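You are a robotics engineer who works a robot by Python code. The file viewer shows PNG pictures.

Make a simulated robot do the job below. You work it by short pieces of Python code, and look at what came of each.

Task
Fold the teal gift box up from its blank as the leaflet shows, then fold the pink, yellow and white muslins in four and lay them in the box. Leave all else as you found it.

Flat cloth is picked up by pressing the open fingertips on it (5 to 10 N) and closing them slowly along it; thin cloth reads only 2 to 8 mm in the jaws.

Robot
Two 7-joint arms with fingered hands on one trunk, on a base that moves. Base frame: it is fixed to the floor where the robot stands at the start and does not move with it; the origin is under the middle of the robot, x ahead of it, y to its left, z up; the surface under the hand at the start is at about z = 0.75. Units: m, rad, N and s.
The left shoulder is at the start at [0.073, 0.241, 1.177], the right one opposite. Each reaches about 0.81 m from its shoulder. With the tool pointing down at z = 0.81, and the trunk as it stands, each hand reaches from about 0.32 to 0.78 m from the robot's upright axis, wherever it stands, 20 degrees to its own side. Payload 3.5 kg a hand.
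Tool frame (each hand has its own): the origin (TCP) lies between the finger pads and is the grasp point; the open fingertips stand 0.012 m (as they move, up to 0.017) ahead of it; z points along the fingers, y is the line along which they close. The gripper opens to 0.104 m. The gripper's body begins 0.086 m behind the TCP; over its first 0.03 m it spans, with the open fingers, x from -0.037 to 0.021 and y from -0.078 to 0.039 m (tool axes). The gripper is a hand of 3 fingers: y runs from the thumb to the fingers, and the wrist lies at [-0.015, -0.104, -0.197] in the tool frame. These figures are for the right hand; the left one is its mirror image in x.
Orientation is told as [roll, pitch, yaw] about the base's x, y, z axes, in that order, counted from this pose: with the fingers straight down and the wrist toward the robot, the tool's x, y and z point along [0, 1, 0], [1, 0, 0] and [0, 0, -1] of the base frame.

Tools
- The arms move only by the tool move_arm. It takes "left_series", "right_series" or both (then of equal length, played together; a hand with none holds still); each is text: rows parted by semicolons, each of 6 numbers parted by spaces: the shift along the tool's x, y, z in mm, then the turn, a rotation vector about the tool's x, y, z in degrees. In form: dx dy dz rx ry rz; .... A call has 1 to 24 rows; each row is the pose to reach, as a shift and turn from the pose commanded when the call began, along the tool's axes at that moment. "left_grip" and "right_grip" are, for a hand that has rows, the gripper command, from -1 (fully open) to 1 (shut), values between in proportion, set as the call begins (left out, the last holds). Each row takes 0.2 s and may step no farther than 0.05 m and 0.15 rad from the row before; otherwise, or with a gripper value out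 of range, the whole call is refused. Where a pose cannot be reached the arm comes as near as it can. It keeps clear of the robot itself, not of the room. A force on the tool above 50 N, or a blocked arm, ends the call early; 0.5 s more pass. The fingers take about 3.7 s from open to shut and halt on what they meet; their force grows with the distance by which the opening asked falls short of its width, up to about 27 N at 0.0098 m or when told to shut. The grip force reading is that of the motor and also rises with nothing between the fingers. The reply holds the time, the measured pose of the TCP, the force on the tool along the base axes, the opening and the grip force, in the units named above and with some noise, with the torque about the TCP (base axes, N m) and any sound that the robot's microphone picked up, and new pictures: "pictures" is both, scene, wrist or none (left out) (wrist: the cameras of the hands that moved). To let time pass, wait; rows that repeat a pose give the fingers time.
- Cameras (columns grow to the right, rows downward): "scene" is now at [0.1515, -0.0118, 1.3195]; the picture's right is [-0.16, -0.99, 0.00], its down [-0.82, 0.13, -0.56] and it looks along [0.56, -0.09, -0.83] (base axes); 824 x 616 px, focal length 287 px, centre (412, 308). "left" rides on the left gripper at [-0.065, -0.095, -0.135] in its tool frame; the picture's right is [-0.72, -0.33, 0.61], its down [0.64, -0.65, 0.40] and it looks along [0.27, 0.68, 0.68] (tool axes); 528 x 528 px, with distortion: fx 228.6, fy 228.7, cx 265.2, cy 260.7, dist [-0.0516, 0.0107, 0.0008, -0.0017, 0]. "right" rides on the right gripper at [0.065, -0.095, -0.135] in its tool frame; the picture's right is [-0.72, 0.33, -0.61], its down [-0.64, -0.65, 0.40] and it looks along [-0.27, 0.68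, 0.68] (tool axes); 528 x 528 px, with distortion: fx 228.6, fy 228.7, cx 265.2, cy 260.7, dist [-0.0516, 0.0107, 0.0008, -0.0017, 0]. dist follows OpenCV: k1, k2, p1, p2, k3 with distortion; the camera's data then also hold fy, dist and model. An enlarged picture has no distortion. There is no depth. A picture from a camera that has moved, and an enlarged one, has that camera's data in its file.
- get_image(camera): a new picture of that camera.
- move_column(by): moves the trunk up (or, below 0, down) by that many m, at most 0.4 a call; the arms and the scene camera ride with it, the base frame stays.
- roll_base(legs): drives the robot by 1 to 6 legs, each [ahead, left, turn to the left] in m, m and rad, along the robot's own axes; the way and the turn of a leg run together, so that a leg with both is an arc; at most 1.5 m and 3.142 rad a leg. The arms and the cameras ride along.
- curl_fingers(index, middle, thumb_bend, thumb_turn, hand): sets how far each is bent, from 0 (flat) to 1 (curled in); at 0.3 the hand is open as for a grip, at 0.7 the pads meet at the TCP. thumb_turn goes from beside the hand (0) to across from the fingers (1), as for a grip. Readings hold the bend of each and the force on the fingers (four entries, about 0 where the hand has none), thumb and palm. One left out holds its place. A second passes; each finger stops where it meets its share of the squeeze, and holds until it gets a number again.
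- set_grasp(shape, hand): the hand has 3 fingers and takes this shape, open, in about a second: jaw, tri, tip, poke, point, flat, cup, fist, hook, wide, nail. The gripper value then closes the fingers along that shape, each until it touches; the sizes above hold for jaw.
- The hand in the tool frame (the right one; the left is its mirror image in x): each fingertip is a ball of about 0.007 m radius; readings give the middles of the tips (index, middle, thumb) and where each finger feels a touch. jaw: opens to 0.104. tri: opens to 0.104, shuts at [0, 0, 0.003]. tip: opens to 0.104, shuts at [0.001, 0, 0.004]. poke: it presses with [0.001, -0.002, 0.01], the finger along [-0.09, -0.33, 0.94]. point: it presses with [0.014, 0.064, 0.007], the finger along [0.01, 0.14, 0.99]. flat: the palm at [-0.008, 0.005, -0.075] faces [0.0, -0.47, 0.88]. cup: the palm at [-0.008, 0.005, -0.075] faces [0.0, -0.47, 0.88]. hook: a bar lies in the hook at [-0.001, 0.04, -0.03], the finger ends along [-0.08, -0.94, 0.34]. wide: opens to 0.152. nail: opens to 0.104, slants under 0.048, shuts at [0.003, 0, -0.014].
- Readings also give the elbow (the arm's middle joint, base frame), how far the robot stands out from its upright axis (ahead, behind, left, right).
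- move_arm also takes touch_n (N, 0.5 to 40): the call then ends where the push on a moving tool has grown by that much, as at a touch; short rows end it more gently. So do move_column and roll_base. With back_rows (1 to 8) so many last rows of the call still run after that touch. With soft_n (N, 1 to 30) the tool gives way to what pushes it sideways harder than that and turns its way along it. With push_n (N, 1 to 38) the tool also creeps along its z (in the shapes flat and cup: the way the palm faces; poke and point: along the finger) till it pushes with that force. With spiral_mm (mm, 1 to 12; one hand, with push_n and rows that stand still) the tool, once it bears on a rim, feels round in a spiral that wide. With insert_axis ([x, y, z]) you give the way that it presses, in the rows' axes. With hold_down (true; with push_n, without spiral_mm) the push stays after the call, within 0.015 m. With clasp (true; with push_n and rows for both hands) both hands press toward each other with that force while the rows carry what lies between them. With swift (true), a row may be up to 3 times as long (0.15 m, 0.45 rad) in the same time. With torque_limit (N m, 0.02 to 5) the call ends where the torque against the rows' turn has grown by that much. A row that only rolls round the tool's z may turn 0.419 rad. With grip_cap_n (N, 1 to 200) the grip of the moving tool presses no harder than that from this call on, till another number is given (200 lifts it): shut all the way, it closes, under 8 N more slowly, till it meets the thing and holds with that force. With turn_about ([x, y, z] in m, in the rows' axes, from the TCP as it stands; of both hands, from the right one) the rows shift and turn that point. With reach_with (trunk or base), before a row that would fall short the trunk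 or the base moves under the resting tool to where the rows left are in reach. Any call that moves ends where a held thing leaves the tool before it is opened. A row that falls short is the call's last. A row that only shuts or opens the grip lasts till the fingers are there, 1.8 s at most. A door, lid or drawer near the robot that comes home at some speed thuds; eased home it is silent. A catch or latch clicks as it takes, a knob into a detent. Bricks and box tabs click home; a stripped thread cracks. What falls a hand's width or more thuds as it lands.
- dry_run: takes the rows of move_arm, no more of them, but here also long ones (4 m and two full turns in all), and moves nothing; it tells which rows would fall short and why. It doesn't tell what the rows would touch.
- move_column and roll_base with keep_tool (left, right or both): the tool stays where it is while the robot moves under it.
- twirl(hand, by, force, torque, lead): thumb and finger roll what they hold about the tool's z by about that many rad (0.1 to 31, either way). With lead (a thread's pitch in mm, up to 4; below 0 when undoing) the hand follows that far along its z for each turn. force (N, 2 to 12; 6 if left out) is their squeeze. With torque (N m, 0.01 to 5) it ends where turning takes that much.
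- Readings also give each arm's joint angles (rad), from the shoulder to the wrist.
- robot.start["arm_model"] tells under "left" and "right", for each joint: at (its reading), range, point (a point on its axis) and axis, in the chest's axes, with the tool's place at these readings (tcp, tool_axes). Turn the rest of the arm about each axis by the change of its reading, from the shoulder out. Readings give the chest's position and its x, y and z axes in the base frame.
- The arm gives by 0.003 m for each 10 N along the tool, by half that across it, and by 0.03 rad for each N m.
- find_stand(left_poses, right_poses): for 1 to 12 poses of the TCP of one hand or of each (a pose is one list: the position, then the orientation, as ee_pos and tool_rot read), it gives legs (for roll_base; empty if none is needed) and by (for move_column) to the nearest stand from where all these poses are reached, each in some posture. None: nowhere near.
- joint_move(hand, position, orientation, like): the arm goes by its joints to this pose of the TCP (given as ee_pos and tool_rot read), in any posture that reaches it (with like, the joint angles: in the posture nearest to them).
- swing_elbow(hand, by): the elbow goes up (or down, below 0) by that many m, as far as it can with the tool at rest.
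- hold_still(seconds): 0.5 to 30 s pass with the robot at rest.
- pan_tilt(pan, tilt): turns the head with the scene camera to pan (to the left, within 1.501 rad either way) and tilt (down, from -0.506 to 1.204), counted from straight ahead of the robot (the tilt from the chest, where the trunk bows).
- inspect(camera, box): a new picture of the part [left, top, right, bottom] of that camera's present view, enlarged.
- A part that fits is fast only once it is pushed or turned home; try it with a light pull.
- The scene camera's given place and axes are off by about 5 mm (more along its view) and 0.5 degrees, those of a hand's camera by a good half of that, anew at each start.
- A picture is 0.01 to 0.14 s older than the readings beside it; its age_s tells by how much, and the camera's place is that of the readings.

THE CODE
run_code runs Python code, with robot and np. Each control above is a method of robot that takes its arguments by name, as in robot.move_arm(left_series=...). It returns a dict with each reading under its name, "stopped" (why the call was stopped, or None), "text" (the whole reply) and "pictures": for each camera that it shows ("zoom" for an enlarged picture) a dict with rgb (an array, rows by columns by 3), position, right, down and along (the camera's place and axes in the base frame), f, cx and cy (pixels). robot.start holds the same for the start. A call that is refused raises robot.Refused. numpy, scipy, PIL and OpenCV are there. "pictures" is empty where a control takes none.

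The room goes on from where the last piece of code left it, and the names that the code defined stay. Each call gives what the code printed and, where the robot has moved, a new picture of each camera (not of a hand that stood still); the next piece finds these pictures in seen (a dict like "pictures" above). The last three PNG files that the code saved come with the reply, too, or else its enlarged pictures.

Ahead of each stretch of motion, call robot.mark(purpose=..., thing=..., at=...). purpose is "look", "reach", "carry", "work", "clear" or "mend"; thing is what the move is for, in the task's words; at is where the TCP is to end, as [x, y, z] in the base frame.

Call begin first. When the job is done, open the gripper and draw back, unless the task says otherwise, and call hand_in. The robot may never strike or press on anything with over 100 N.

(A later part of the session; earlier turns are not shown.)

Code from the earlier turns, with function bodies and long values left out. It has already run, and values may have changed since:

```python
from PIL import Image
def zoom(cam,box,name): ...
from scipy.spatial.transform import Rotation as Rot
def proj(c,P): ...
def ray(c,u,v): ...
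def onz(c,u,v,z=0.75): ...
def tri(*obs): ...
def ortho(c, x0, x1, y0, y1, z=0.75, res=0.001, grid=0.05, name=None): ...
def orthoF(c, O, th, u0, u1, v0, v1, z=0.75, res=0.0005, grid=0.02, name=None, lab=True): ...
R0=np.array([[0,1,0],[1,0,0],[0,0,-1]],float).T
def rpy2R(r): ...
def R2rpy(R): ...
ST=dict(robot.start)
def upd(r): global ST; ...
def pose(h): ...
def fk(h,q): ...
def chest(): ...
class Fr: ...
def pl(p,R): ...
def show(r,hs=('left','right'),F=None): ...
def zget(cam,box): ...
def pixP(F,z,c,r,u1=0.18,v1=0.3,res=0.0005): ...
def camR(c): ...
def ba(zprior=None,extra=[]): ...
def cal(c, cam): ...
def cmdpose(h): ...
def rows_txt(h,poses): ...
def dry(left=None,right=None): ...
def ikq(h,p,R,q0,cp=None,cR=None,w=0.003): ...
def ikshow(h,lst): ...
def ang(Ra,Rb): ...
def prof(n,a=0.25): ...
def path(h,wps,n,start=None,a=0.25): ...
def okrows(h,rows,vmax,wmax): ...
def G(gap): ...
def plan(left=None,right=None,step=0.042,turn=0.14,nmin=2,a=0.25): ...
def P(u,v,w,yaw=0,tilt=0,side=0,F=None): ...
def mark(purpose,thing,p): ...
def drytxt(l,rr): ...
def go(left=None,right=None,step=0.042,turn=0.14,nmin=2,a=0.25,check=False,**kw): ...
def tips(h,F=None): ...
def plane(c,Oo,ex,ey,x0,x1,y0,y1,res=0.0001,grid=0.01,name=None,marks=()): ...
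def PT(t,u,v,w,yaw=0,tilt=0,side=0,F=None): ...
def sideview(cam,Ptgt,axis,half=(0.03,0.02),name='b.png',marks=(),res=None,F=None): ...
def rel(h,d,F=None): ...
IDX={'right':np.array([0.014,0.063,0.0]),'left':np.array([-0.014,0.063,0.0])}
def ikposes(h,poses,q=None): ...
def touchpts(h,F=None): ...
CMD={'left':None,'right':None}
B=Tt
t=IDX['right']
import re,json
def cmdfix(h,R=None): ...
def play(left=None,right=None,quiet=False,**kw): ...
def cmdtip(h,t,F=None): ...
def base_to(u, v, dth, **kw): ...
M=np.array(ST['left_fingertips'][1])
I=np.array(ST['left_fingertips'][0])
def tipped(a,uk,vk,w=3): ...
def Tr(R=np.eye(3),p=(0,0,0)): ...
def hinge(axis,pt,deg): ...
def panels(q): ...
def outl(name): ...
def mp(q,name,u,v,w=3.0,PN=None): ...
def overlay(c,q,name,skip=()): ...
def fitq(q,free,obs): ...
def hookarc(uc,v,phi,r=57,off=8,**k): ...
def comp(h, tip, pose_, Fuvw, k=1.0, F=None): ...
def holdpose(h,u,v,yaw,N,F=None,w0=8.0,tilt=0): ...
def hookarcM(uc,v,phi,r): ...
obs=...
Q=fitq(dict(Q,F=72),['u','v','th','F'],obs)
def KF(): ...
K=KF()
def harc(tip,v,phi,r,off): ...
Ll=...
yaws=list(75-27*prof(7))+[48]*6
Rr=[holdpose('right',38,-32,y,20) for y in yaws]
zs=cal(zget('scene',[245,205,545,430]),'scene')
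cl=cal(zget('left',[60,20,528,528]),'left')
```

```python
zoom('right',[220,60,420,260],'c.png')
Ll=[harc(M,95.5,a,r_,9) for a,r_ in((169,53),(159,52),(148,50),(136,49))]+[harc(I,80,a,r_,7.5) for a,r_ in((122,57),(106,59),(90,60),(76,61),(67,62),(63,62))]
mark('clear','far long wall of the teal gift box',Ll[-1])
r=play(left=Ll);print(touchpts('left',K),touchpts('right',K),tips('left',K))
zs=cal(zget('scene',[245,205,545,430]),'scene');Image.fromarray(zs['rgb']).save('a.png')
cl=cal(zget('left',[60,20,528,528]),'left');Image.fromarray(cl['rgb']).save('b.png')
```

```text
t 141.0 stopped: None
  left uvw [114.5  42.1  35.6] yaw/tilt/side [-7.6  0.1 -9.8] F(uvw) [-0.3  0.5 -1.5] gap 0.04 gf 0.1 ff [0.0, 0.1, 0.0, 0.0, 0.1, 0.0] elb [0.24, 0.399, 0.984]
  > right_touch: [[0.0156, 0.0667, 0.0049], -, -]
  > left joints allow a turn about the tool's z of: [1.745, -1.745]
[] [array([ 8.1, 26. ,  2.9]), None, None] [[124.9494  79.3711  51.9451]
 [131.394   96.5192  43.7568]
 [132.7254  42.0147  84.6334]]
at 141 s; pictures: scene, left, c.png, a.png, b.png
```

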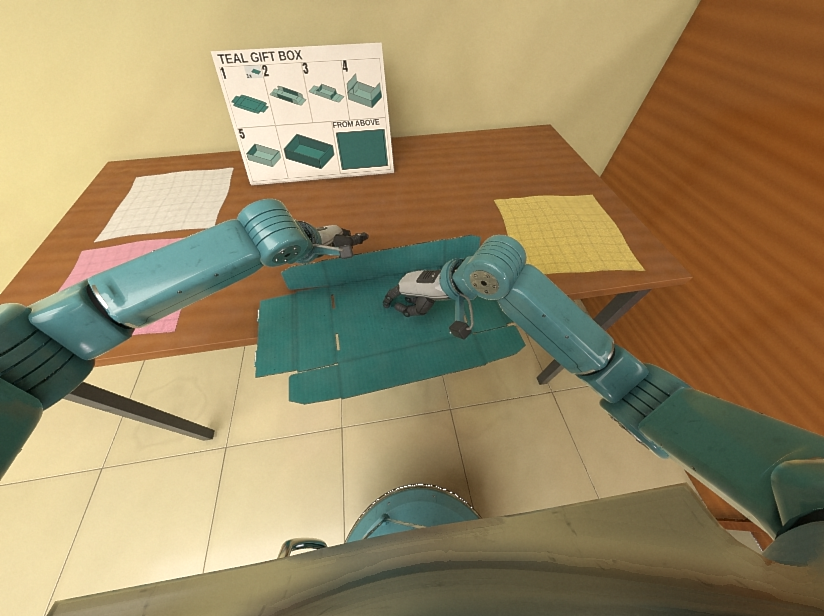

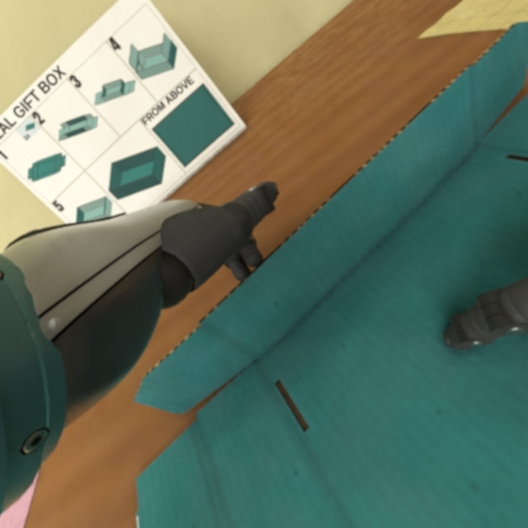

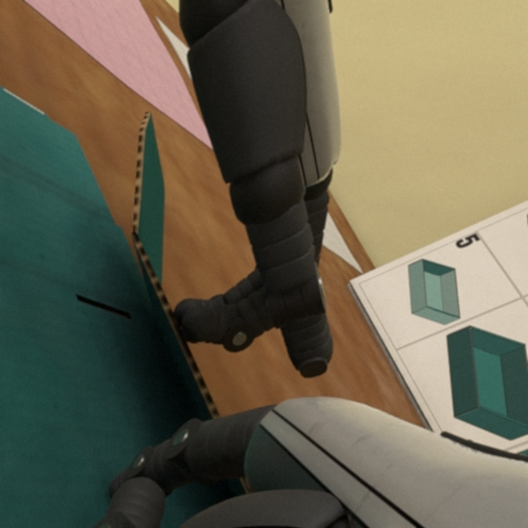

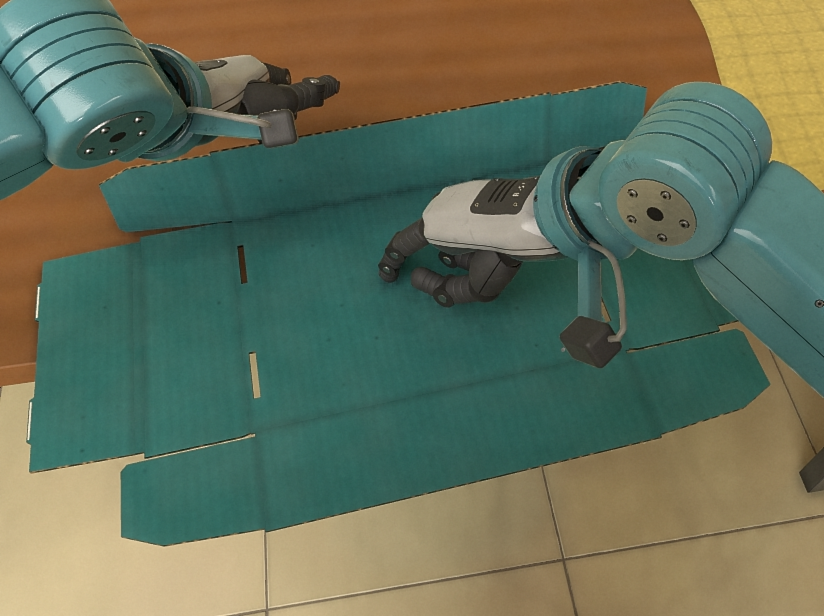

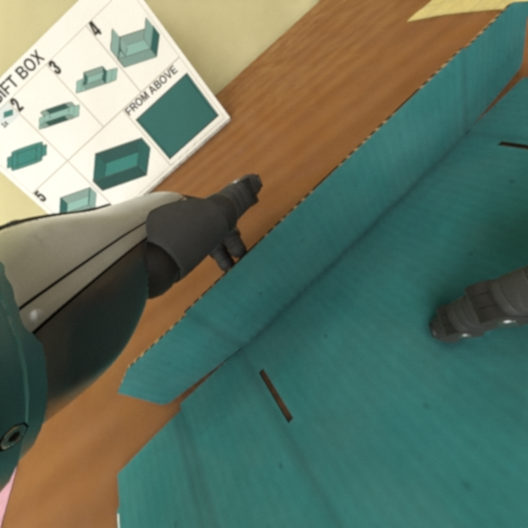

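```python
obs=[(zs,('N',-159.5,130.5,3),(265,531)),(zs,('N',-159.5,-130.5,3),(662,436)),(zs,('floor',48.7,126.8,3),(242,264)),(zs,('floor',-48.7,126.8,3),(255,375)),
(zs,('FL',141.5,217,3),(99.5,185)),(cl,('FL',141.5,217,3),(118,393)),(cl,('floor',48.7,126.8,3),(276.5,396)),(zs,('Li',-86,274,3),(30,471)),(zs,('FR',141.5,-217,3),(647,88)),(zs,('F',159.5,-130.5,3),(548,95)),(zs,('F',159.5,130.5,3),(209,154)),(cl,('F',159.5,-130.5,3),(444,67))]
Q=fitq(dict(Q,F=72),['u','v','th','F','FL','FR'],obs);print(Q)
overlay(zs,Q,'a.png');overlay(cl,Q,'b.png')
K=KF();print(tips('right',K)[0])
```

```text
res mm [ -1.3   2.9   0.3   3.9  -0.3   1.5  -1.4   1.7  -0.5   0.9   0.6  -0.2  -0.6   1.4  -1.8   3.8  -0.8   1.5  -2.7  -7.2   0.8  -8.6  -3.1 -12.1]
{'u': 20.78, 'v': -54.79, 'w': 0, 'th': 4.49, 'F': 62.17, 'FL': -0.42, 'FR': -2.27}
[12.6916 19.4777  7.599 ]
at 141 s; pictures: a.png, b.png
```

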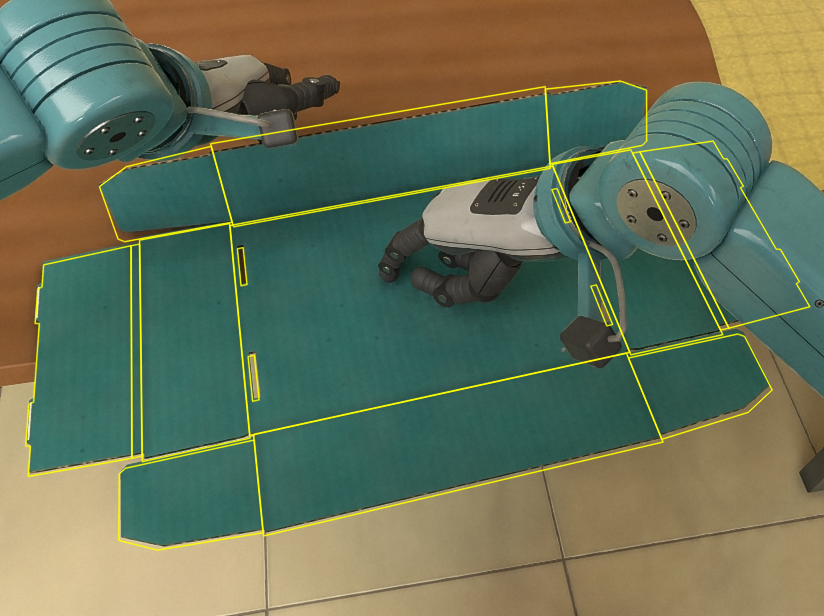

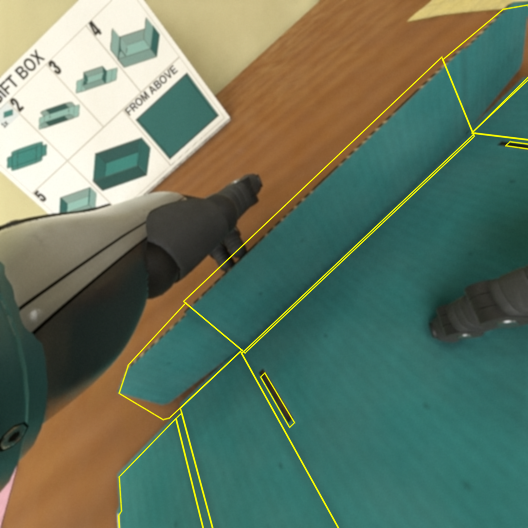

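```python
def fitq(q,free,obs):
    def res(x):
        qq=dict(q,**dict(zip(free,x)));PN=panels(qq);o=[]
        for c,(n,u,v,w),px in obs:
            Pw=mp(qq,n,u,v,w,PN);o+=list((proj(c,Pw)-px)/c['f']*np.linalg.norm(Pw-c['position'])*1000)
        return np.array(o)
    x=np.array([q.get(k,0.) for k in free],float)
    for it in range(30):
        r0=res(x);J=np.stack([(res(x+0.05*e)-r0)/0.05 for e in np.eye(len(x))],1)
        x=x-np.clip(np.linalg.solve(J.T@J+1e-4*np.eye(len(x)),J.T@r0),-8,8)
    print('res mm',np.round(res(x),1))
    return dict(q,**{k:round(float(v),2) for k,v in zip(free,x)})
Q=fitq(dict(Q,F=74,FL=-10,FR=-10),['u','v','th','F','FL','FR'],obs);print(Q)
overlay(zs,Q,'a.png');overlay(cl,Q,'b.png')
K=KF();print(tips('right',K)[0])
```

```text
res mm [ -1.3   2.9   0.3   3.9  -0.3   1.5  -1.4   1.7  -0.5   0.9   0.6  -0.2  -0.6   1.4  -1.8   3.8  -0.8   1.5  -2.7  -7.2   0.8  -8.6  -3.1 -12.1]
{'u': 20.78, 'v': -54.78, 'w': 0, 'th': 4.49, 'F': 62.19, 'FL': -0.43, 'FR': -2.26}
[12.6908 19.4677  7.599 ]
at 141 s; pictures: a.png, b.png
```

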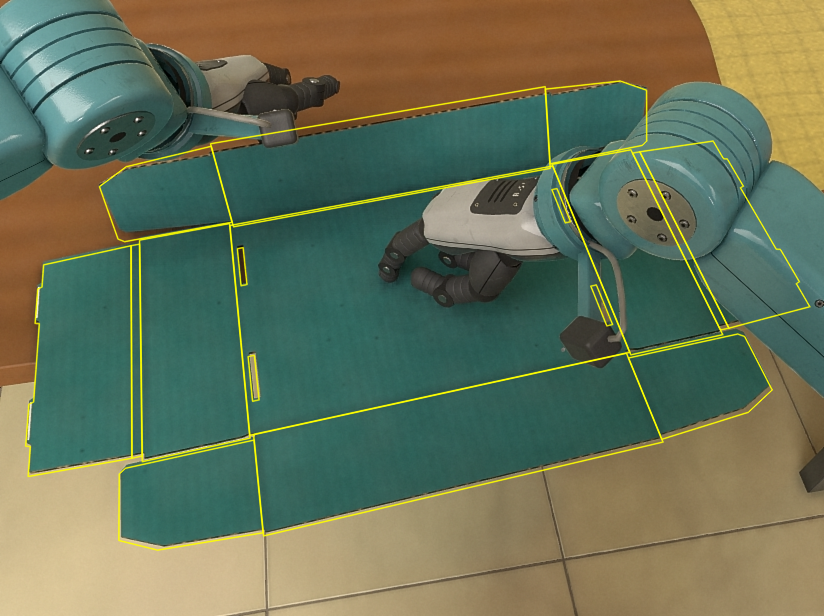

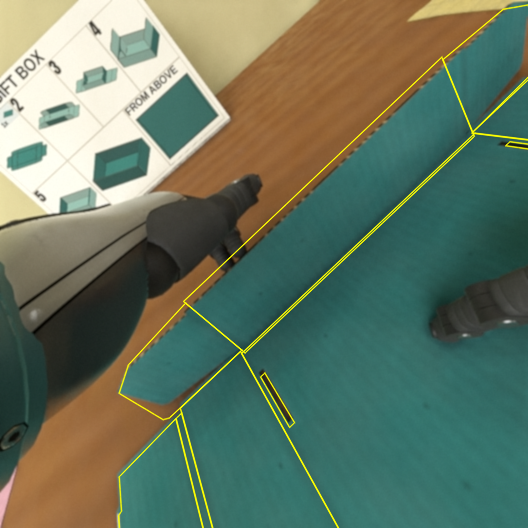

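```python
for F_ in(55,62,70,78,86):
    q=dict(Q,F=F_,FL=0,FR=0);print(F_,proj(zs,mp(q,'F',159.5,-130.5)).round(1),proj(zs,mp(q,'F',159.5,130.5)).round(1),proj(cl,mp(q,'F',159.5,-130.5)).round(1),proj(zs,mp(q,'FL',141.5,217)).round(1),proj(cl,mp(q,'FL',141.5,217)).round(1))
overlay(zs,dict(Q,F=76,FL=-10,FR=-10,u=22.5),'a.png')
zoom('scene',[270,245,350,305],'b.png');zoom('left',[120,290,320,450],'c.png');
```

```text
55 [541.5  84.1] [211.  140.4] [430.1  63.8] [100.5 183.8] [121.4 387. ]
62 [544.6  86.1] [210.  143.2] [441.   56.8] [ 98.8 186.4] [118.4 393.4]
70 [548.3  90. ] [209.4 148. ] [455.6  49.6] [ 97.2 190.5] [115.8 401.8]
78 [552.1  95.6] [209.3 154.7] [472.3  43.7] [ 96.1 195.8] [114.2 411.3]
86 [556.  102.8] [209.6 163. ] [490.8  39.6] [ 95.5 202.3] [113.9 421.8]
at 141 s; pictures: a.png, b.png, c.png
```

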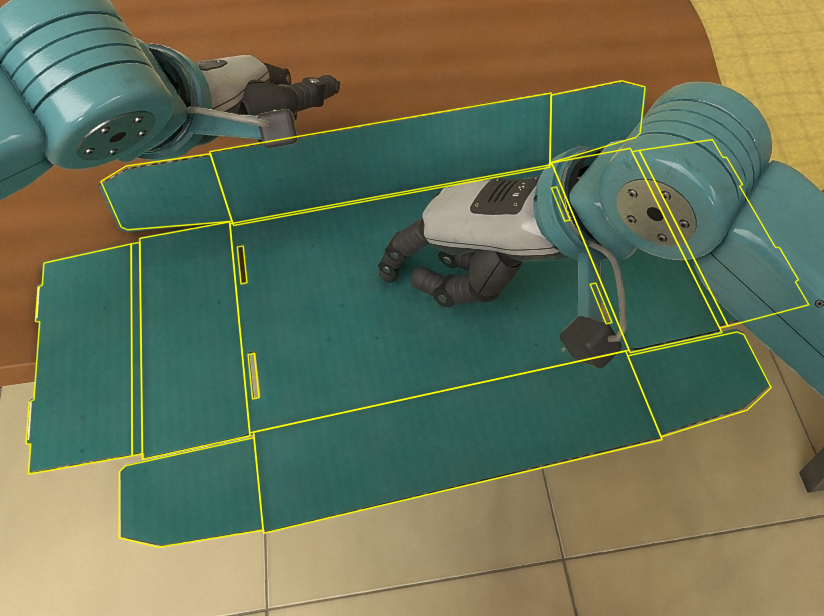

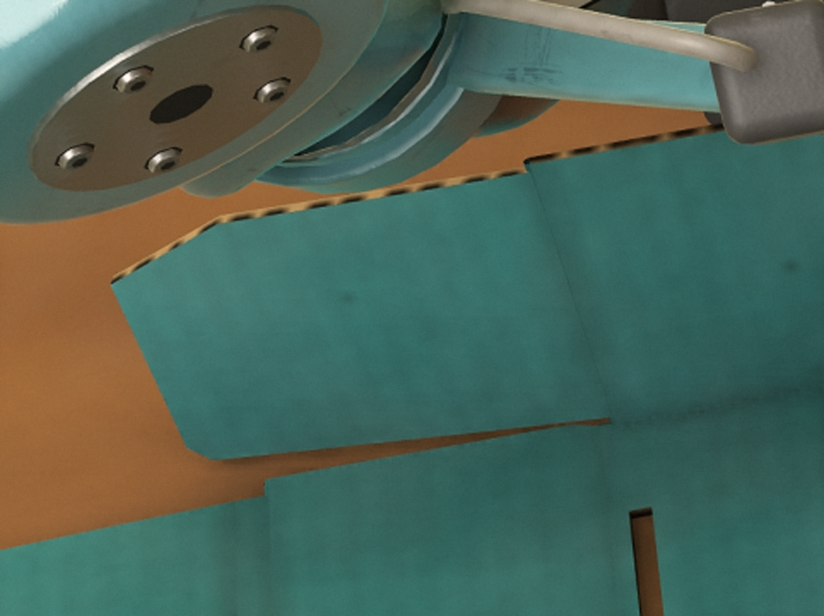

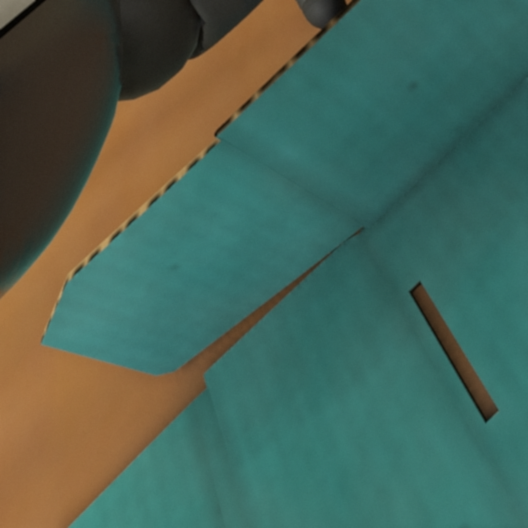

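```python
Q=dict(Q,F=77,FL=-10,FR=-10,u=22.5,v=-54.8,th=4.5);K=KF()
tl=IDX['left']
def RF(yaw,lean_u=0,lean_v=0,F=None):
    # hand at yaw, then swung so that the finger's tip points ahead (lean_u) and to the left (lean_v)
    F=F or B
    return F.R@Rot.from_rotvec(np.radians([lean_v,-lean_u,0])).as_matrix()@Rot.from_euler('z',yaw,degrees=True).as_matrix()@R0
def PL(tip,u,v,w,yaw,lu=0,lv=0,F=None):
    R=RF(yaw,lu,lv,F);return ((F or B).p(u/1000,v/1000,w/1000)-R@tip,R)
for yaw in(-50,-70,-90,-110):
    for lu in(25,35,45):
        p,R=PL(tl,-118,25,-12,yaw,lu)
        q,e,er,pts=ikq('left',p,R,np.array([0.5,0.7,-0.3,2.1,1.2,-1.4,-0.6]))
        print(yaw,lu,'err %.3f %.2f'%(e,er),q.round(2),'elb',B.inv(pts[3]).round(2),'ext %.3f'%np.linalg.norm(pts[5]-pts[1]))
```

```text
-50 25 err 0.000 0.00 [-0.35  0.26 -0.31  2.46  0.23 -0.87 -0.62] elb [-0.53  0.28  0.09] ext 0.249
-50 35 err 0.000 0.00 [-0.48  0.18 -0.26  2.39  0.32 -0.58 -0.91] elb [-0.57  0.26  0.1 ] ext 0.267
-50 45 err 0.000 0.00 [-0.52  0.22 -0.28  2.29  0.48 -0.28 -1.15] elb [-0.58  0.27  0.11] ext 0.294
-70 25 err 0.000 0.00 [-0.05  0.56 -0.4   2.44  0.49 -1.03 -0.66] elb [-0.44  0.36  0.09] ext 0.255
-70 35 err 0.000 0.00 [-0.21  0.5  -0.36  2.43  0.39 -0.82 -0.83] elb [-0.48  0.35  0.09] ext 0.257
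-70 45 err 0.000 0.00 [-0.34  0.45 -0.33  2.39  0.37 -0.57 -1.04] elb [-0.52  0.34  0.1 ] ext 0.268
-90 25 err 0.000 0.00 [ 0.27  0.68 -0.53  2.35  0.77 -1.18 -0.84] elb [-0.36  0.39  0.1 ] ext 0.277
-90 35 err 0.000 0.00 [ 0.13  0.69 -0.52  2.41  0.59 -1.03 -0.9 ] elb [-0.39  0.39  0.1 ] ext 0.261
-90 45 err 0.000 0.00 [-0.02  0.68 -0.5   2.44  0.41 -0.85 -0.99] elb [-0.43  0.39  0.1 ] ext 0.255
-110 25 err 0.000 0.00 [ 0.54  0.64 -0.65  2.22  0.97 -1.38 -1.08] elb [-0.29  0.38  0.11] ext 0.309
-110 35 err 0.000 0.00 [ 0.45  0.69 -0.67  2.34  0.79 -1.27 -1.09] elb [-0.32  0.39  0.11] ext 0.280
-110 45 err 0.000 0.00 [ 0.34  0.72 -0.69  2.43  0.57 -1.15 -1.11] elb [-0.35  0.4   0.11] ext 0.257
at 141 s; pictures: none, as the robot has not moved
```

```python
Lw=[PT(I,150,45,100,-12,0,-10),PL(tl,40,55,110,-45,15),PL(tl,-150,35,45,-85,45)]
Ll=path('left',Lw,18)
s=prof(18);Rr=[holdpose('right',38+20*x,-32,48+37*x,20) for x in s]
print(okrows('left',Ll,0.045,0.145),drytxt(Ll,Rr).split('\n')[0])
mark('reach','near long wall of the teal gift box',PL(tl,-150,35,45,-85,45))
assert 'every row' in drytxt(Ll,Rr)
r=play(Ll,Rr)
r=upd(robot.set_grasp(shape='point',hand='left'));print(r['left_fingertips'],touchpts('right'),B.inv(r['left_elbow']))
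zs=cal(zget('scene',[245,205,545,430]),'scene');overlay(zs,dict(Q,u=Q['u']+17),'a.png')
```

```text
True left hand would fall short: row 13, 14, 15, 16, 17, 18 (row 13: joint 4 at its end (1 is at the shoulder); short by 0.024 m and 0.122 rad; the last pose is in reach with the trunk moved by 0.05 m; with reach_with the robot looks for a place from which the rows are in reach)
Traceback (most recent call last):
  File "code63", line 7, in <module>
    assert 'every row' in drytxt(Ll,Rr)
           ^^^^^^^^^^^^^^^^^^^^^^^^^^^^
AssertionError
at 141 s; pictures: scene
```

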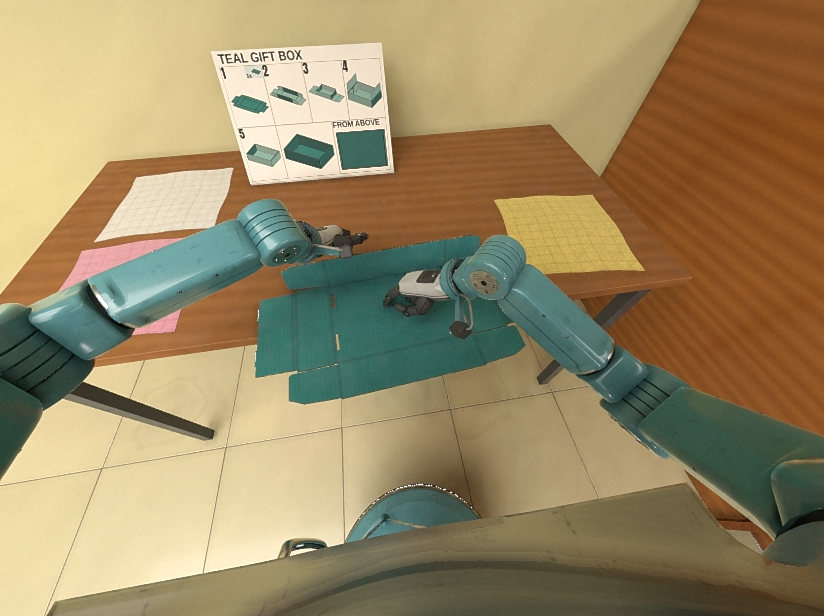

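```python
Lw=[PT(I,150,45,100,-12,0,-10),PL(tl,70,50,105,-45,8),PL(tl,-60,35,70,-85,18)]
Ll=path('left',Lw,15)
s=prof(15);Rr=[holdpose('right',38+20*x,-32,48+37*x,20) for x in s]
print(okrows('left',Ll,0.045,0.145),drytxt(Ll,Rr).split('\n')[0])
mark('reach','near long wall of the teal gift box',PL(tl,-135,35,-15,-85,45))
assert 'every row' in drytxt(Ll,Rr)
r=play(Ll,Rr)
print(touchpts('right'))
keep=CMD['right']
r=base_to(-75,0,0,keep_tool='right');show(r);print(r['robot x, y, heading'])
cmdfix('right',keep[1]);print(cmdtip('right',t),(B.inv(keep[0]+keep[1]@t)*1000).round(1),touchpts('right'))
zs=cal(zget('scene',[245,190,545,415]),'scene');overlay(zs,dict(Q,u=Q['u']+17),'a.png')
```

```text
True every row is in reach
t 144.6 stopped: None
  left uvw [-52.8  99.7  72.9] yaw/tilt/side [-85.2   1.4  18.1] F(uvw) [ 0.6  0.4 -1.6] gap 0.04 gf 0.2 ff [0.0, 0.1, 0.0, 0.0, 0.0, 0.1] elb [0.203, 0.542, 1.041]
  right uvw [ 61.7 -99.2   3.2] yaw/tilt/side [86.3  2.8  0.6] F(uvw) [-8.1  0.2 20.7] gap 0.0 gf 0.0 ff [20.5, 0.1, 0.0, 0.1, 0.1, 0.1] elb [-0.016, -0.227, 0.905]
  > right_touch: [[0.0154, 0.0678, 0.0048], -, -]
  > left joints allow a turn about the tool's z of: [4.189, -1.047]
  > right joints allow a turn about the tool's z of: [2.967, -0.873]
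[array([ 50.6, -30.4,   1.9]), None, None]
t 147.1 stopped: None
  left uvw [-128.   100.5   72.9] yaw/tilt/side [-85.1   1.4  18. ] F(uvw) [ 0.4  0.8 -1.2] gap 0.04 gf 0.0 ff [0.1, 0.0, 0.0, 0.0, 0.1, 0.1] elb [0.132, 0.568, 1.041]
  right uvw [ 63.5 -97.3   4.3] yaw/tilt/side [85.5  3.   0.5] F(uvw) [-3.7  2.3 19.6] gap 0.0961 gf 0.2 ff [19.4, 0.0, 0.1, 0.0, 0.1, 0.0] elb [-0.019, -0.161, 0.967]
  > right_touch: [[0.0162, 0.066, 0.0053], -, -]
[-0.2872, 0.2031, -0.344]
[ 57.1 -34.1   4.6] [ 57.5 -38.   -9. ] [array([ 52.5, -30. ,   2.6]), None, None]
at 147 s; pictures: scene, right, left, a.png
```

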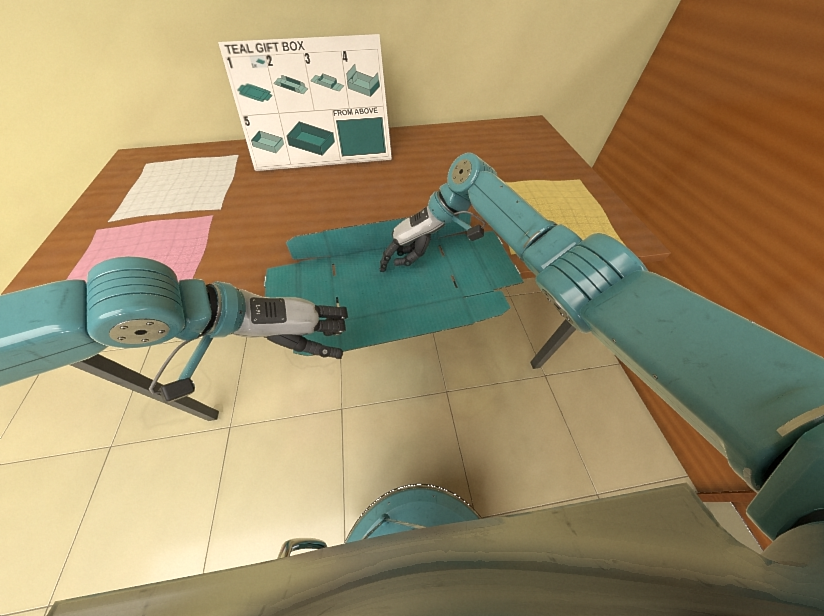

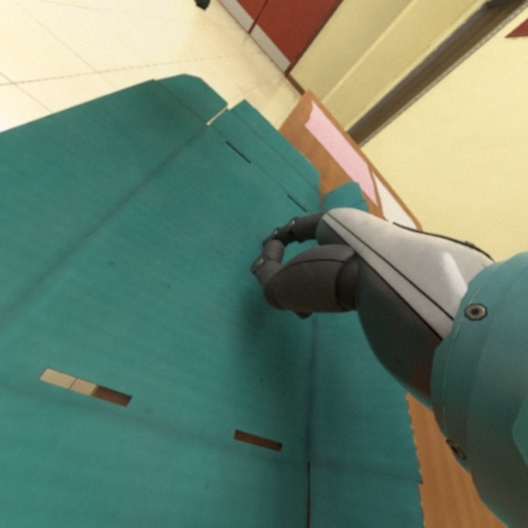

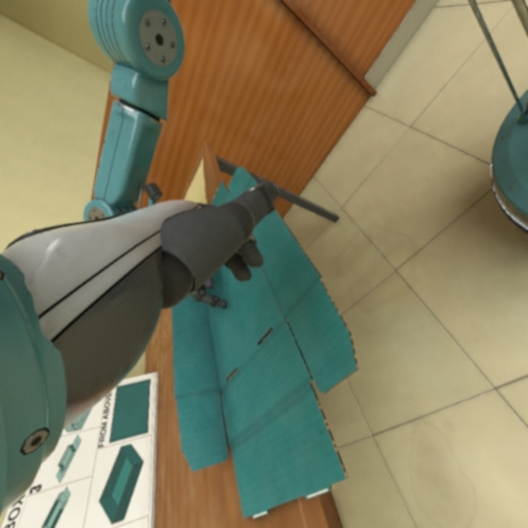

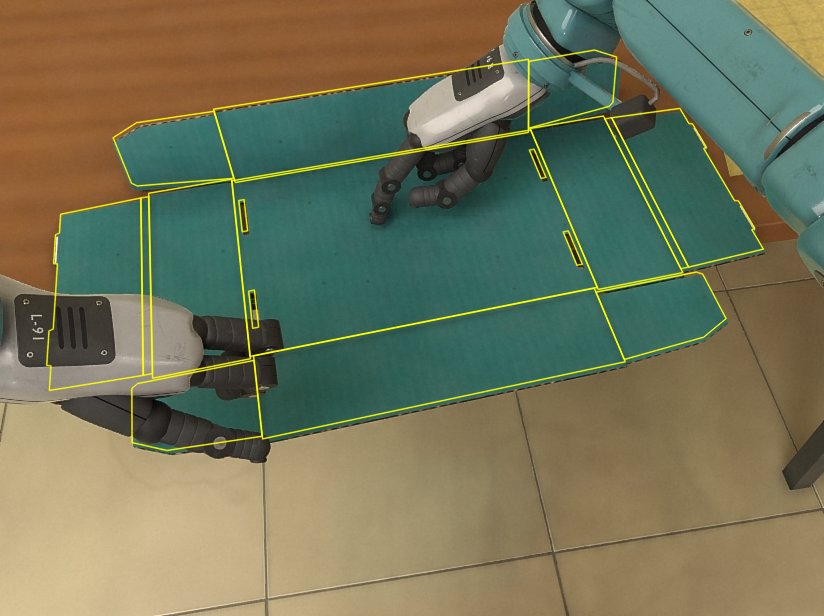

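```python
Q=dict(Q,u=37.5);K=KF()
mark('reach','near long wall of the teal gift box',PL(tl,-155,75,-17,-90,48,F=K))
r=upd(robot.set_grasp(shape='point',hand='left'));print(r['left_fingertips'])
r=go(left=[PL(tl,-178,78,15,-90,35,F=K),PL(tl,-173,75,-15,-90,46,F=K),PL(tl,-156,75,-18,-90,48,F=K)],step=0.02,turn=0.08)
print(tips('left',K),touchpts('left',K),touchpts('right',K),r['left_fingertips'],B.inv(r['left_elbow']))
cl=cal(zget('left',[150,100,450,400]),'left');overlay(cl,Q,'b.png')
zs=cal(zget('scene',[245,190,545,415]),'scene');overlay(zs,Q,'a.png')
```

```text
[[-0.0138, 0.0672, -0.0026], [0.01, -0.0084, -0.0519], [-0.0181, 0.0347, -0.028]]
t 151.8 stopped: None
  left uvw [-120.9   72.7   -7.9] yaw/tilt/side [-85.3   0.2  47.8] F(uvw) [ 0.2  0.5 -2.8] gap 0.0 gf 0.0 ff [0.0, 0.0, 0.0, 0.0, 0.0, 0.1] elb [0.094, 0.554, 0.941]
  > right_touch: [[0.0136, 0.0625, 0.0056], -, -]
  > left joints allow a turn about the tool's z of: [3.665, -2.618]
[[-155.6051   76.1565  -16.8732]
 [-183.7225  146.9065   38.2673]
 [-179.8662  107.7992   -2.6381]] [] [array([19.7, 19.7,  3.1]), None, None] [[-0.0121, 0.0633, 0.0003], [0.0102, -0.0074, -0.0575], [-0.0177, 0.0316, -0.0272]] [-0.3291  0.4329  0.1907]
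at 152 s; pictures: scene, right, left, b.png, a.png
```

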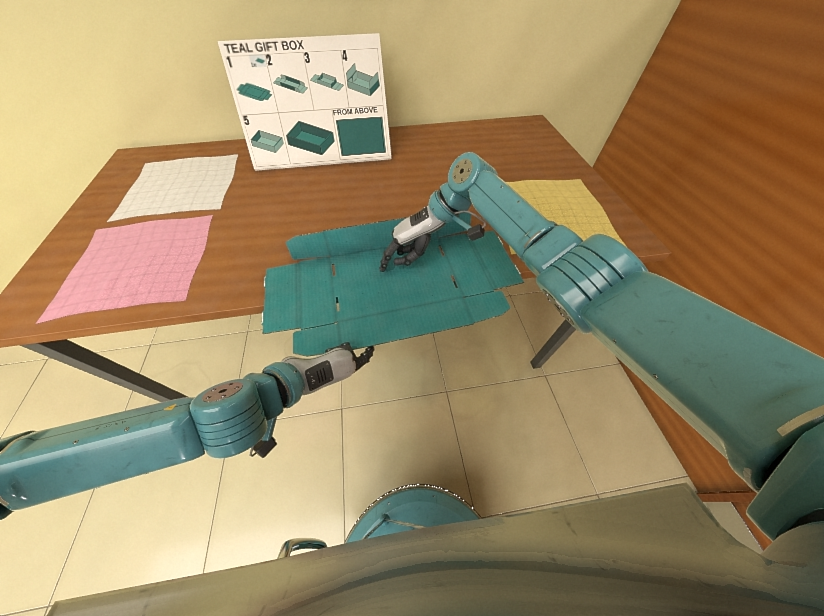

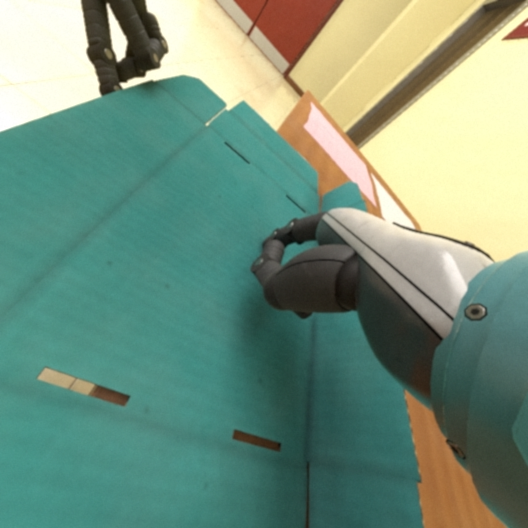

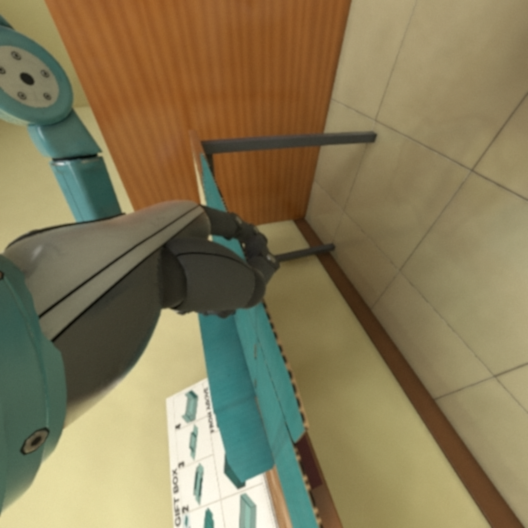

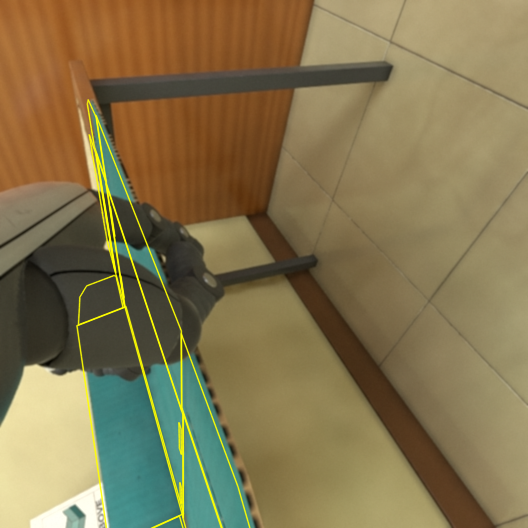

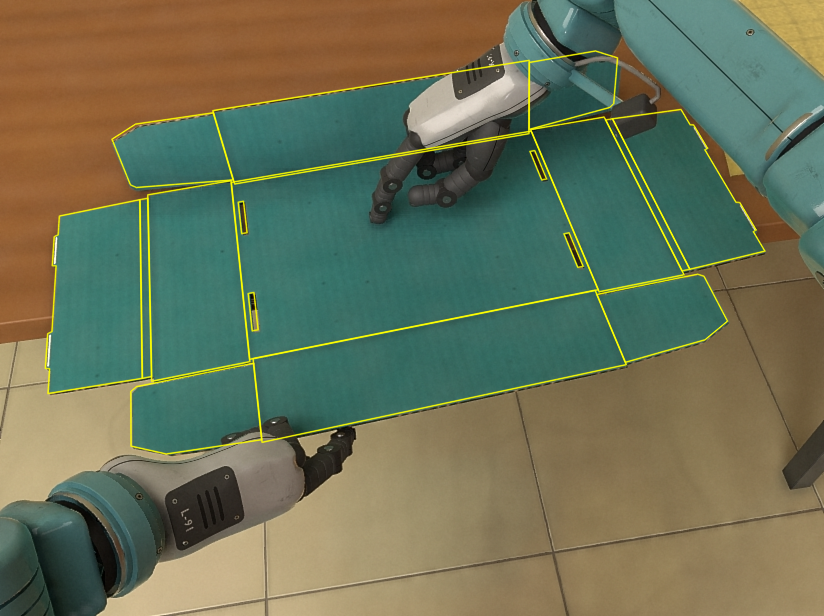

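```python
show(ST,['right'],K);print(tips('right',K)[0])
txt=robot.dry_run(right_series='0 0 0 0 0 0')['text'];print(txt)
W=np.array(json.loads(re.search(r'right fingertips at the last pose[^:]*: (\[\[.*\]\])',txt).group(1)));print(np.array([K.inv(w) for w in W])*1000,tips('right',K))
```

```text
t 151.8 stopped: None
  right uvw [ 23.4 -44.4   4.9] yaw/tilt/side [81.   3.3  0.5] F(uvw) [0.3 0.7 3.4] gap 0.0 gf 0.1 ff [2.9, 0.0, 0.0, 0.0, 0.0, 0.1] elb [-0.02, -0.161, 0.966]
  > right_touch: [[0.0136, 0.0625, 0.0056], -, -]
  > left joints allow a turn about the tool's z of: [3.665, -2.618]
[19.1332 18.8385  7.511 ]
every row is in reach
right fingertips at the last pose, as now bent (base frame): [[0.302, -0.015, 0.756], [0.295, -0.091, 0.81], [0.285, -0.044, 0.782]]
[[ 20.2244  18.6347   5.7   ]
 [ 33.0235 -56.6061  59.7   ]
 [ 11.2622 -13.764   31.7   ]] [[ 19.1332  18.8385   7.511 ]
 [ 31.8708 -56.5289  61.685 ]
 [ 10.8861 -13.252   33.8728]]
at 152 s; pictures: scene
```

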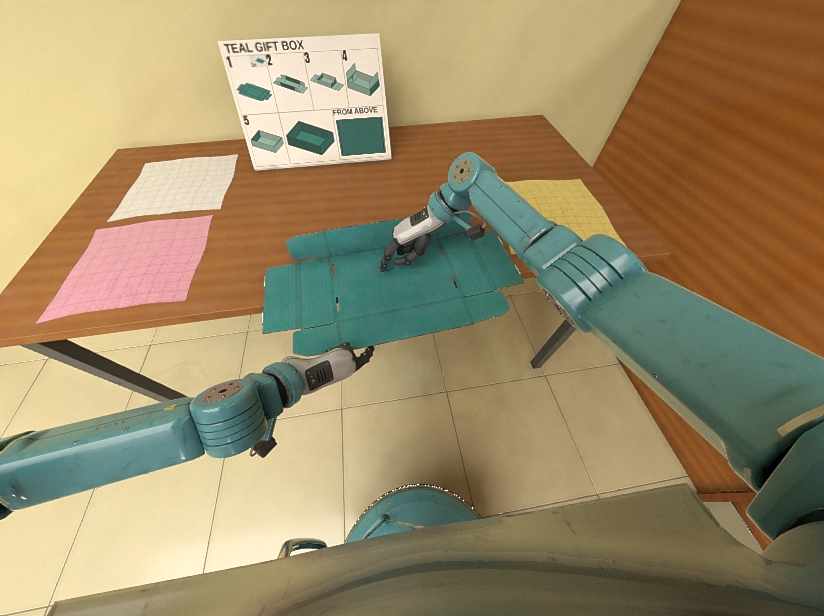

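```python
cmdfix('right',pose('right')[1])
def nearpose(phi):
    a=np.radians(phi);lean=48 if phi<45 else 48-(phi-45)*18/95
    if phi<=42:
        E=np.array([-91-68.5*np.cos(a)-1.5*np.sin(a),1.5+68.5*np.sin(a)-1.5*np.cos(a)])
        b=E-np.array([-4.6,14.3]);fdir=np.radians(min(58,90-phi));c=6.0
    else:
        b=np.array([-91-55.5*np.cos(a)-8*np.sin(a),1.5+55.5*np.sin(a)-8*np.cos(a)]);fdir=np.radians(90-phi);c=4.5
    b=b+c*np.array([np.cos(fdir),np.sin(fdir)])
    return PL(tl,b[0],75,b[1],-90,lean,F=K)
Rh=holdpose('right',19,19,81,25,F=K,tilt=1.5)
Rr=path('right',[Rh],4)
Ll=[PL(tl,u,75,w,-90,48,F=K) for u,w in((-156,-18),(-155.5,-17.5),(-155,-16.5),(-153.5,-14))]+[nearpose(a) for a in(0,4,9,15,22,30,38,46,52,55)]
Rr+=[Rh]*(len(Ll)-4)
print(drytxt(Ll,Rr).split('\n')[0]);assert 'every row' in drytxt(Ll,Rr)
mark('work','near long wall of the teal gift box',nearpose(140))
r=play(Ll,Rr);print(tips('left',K)[0],touchpts('left',K),touchpts('right',K))
zs=cal(zget('scene',[245,190,545,415]),'scene');overlay(zs,dict(Q,N=55),'a.png')
```

```text
every row is in reach
t 155.1 stopped: None
  left uvw [-92.3  75.7  55.1] yaw/tilt/side [-85.9  -0.3  46.3] F(uvw) [-3.7  0.5 -7.4] gap 0.0961 gf 0.0 ff [5.5, 0.0, 0.0, 0.0, 0.1, 0.0] elb [0.124, 0.549, 0.983]
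  right uvw [ 64.2 -99.9   0.7] yaw/tilt/side [85.2  5.   0.2] F(uvw) [ 1.4  5.7 22.4] gap 0.0 gf 0.1 ff [22.5, 0.0, 0.0, 0.0, 0.0, 0.0] elb [-0.023, -0.164, 0.962]
  > left_touch: [[-0.0094, 0.0635, 0.0014], -, -]
  > right_touch: [[0.0163, 0.0675, 0.0041], -, -]
  > left joints allow a turn about the tool's z of: [4.014, -2.618]
  > right joints allow a turn about the tool's z of: [2.793, 0.0]
[-128.8616   76.9655   44.672 ] [array([-125.1,   76.8,   47. ]), None, None] [array([18. , 22.3,  2.5]), None, None]
at 155 s; pictures: scene, right, left, a.png
```

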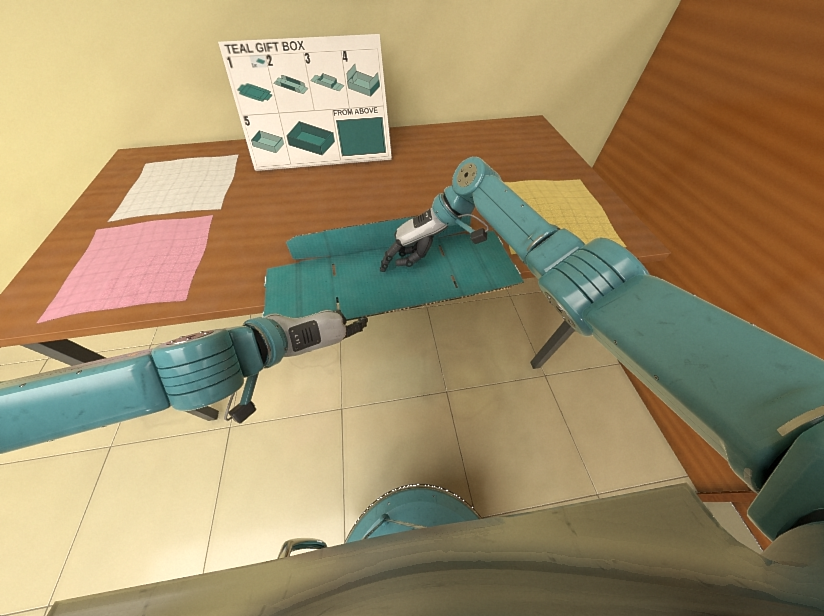

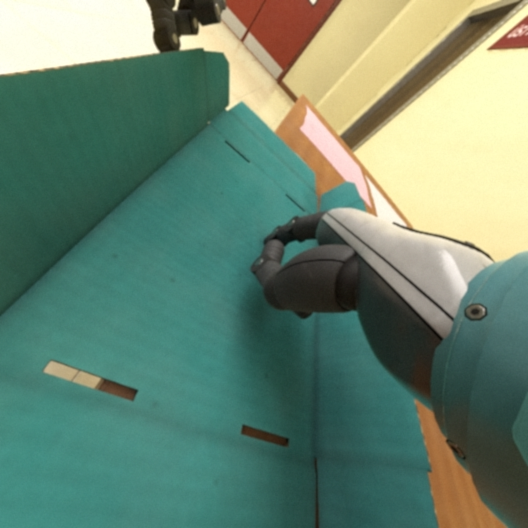

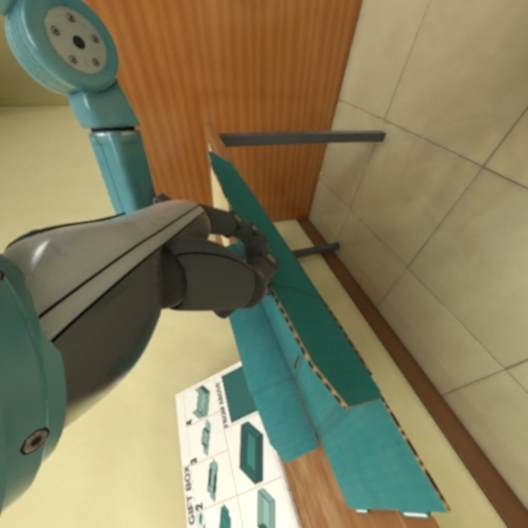

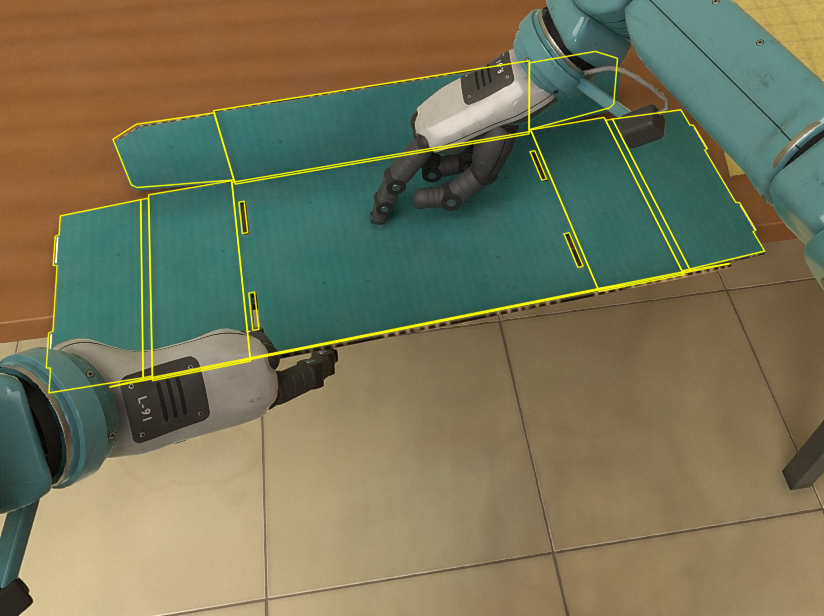

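```python
Ll=[nearpose(a) for a in(60,69,80,92,104,115,125,133,138,141)]
Rr=path('right',[rel('right',(0.5,4,0),K)],len(Ll))
print(drytxt(Ll,Rr).split('\n')[0]);assert 'every row' in drytxt(Ll,Rr)
r=play(Ll,Rr);print(tips('left',K)[0],touchpts('left',K),touchpts('right',K))
zs=cal(zget('scene',[245,190,545,415]),'scene');overlay(zs,dict(Q,N=141),'a.png')
cr=cal(robot.get_image(camera='right')['pictures']['right'],'right');overlay(cr,dict(Q,N=141),'b.png')
```

```text
every row is in reach
t 157.7 stopped: None
  left uvw [-14.8  80.1  52. ] yaw/tilt/side [-86.1   0.8  30.3] F(uvw) [-4.9  1.   2.6] gap 0.0961 gf 0.0 ff [6.7, 0.0, 0.0, 0.0, 0.1, 0.1] elb [0.162, 0.51, 1.033]
  right uvw [ 64.  -96.7   2.6] yaw/tilt/side [85.   4.9  0. ] F(uvw) [ 2.5  3.8 24.9] gap 0.0961 gf 0.0 ff [25.0, 0.0, 0.1, 0.0, 0.1, 0.0] elb [-0.023, -0.163, 0.961]
  > left_touch: [[-0.0102, 0.0677, 0.0052], -, -]
  > right_touch: [[0.0179, 0.0653, 0.0047], -, -]
  > left joints allow a turn about the tool's z of: [3.665, -3.142]
  > right joints allow a turn about the tool's z of: [2.793, 0.0]
[-54.796   74.8364  47.361 ] [array([-48.4,  70.8,  43.3]), None, None] [array([16.2, 23.7,  3.5]), None, None]
at 158 s; pictures: scene, right, left, a.png, b.png
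```

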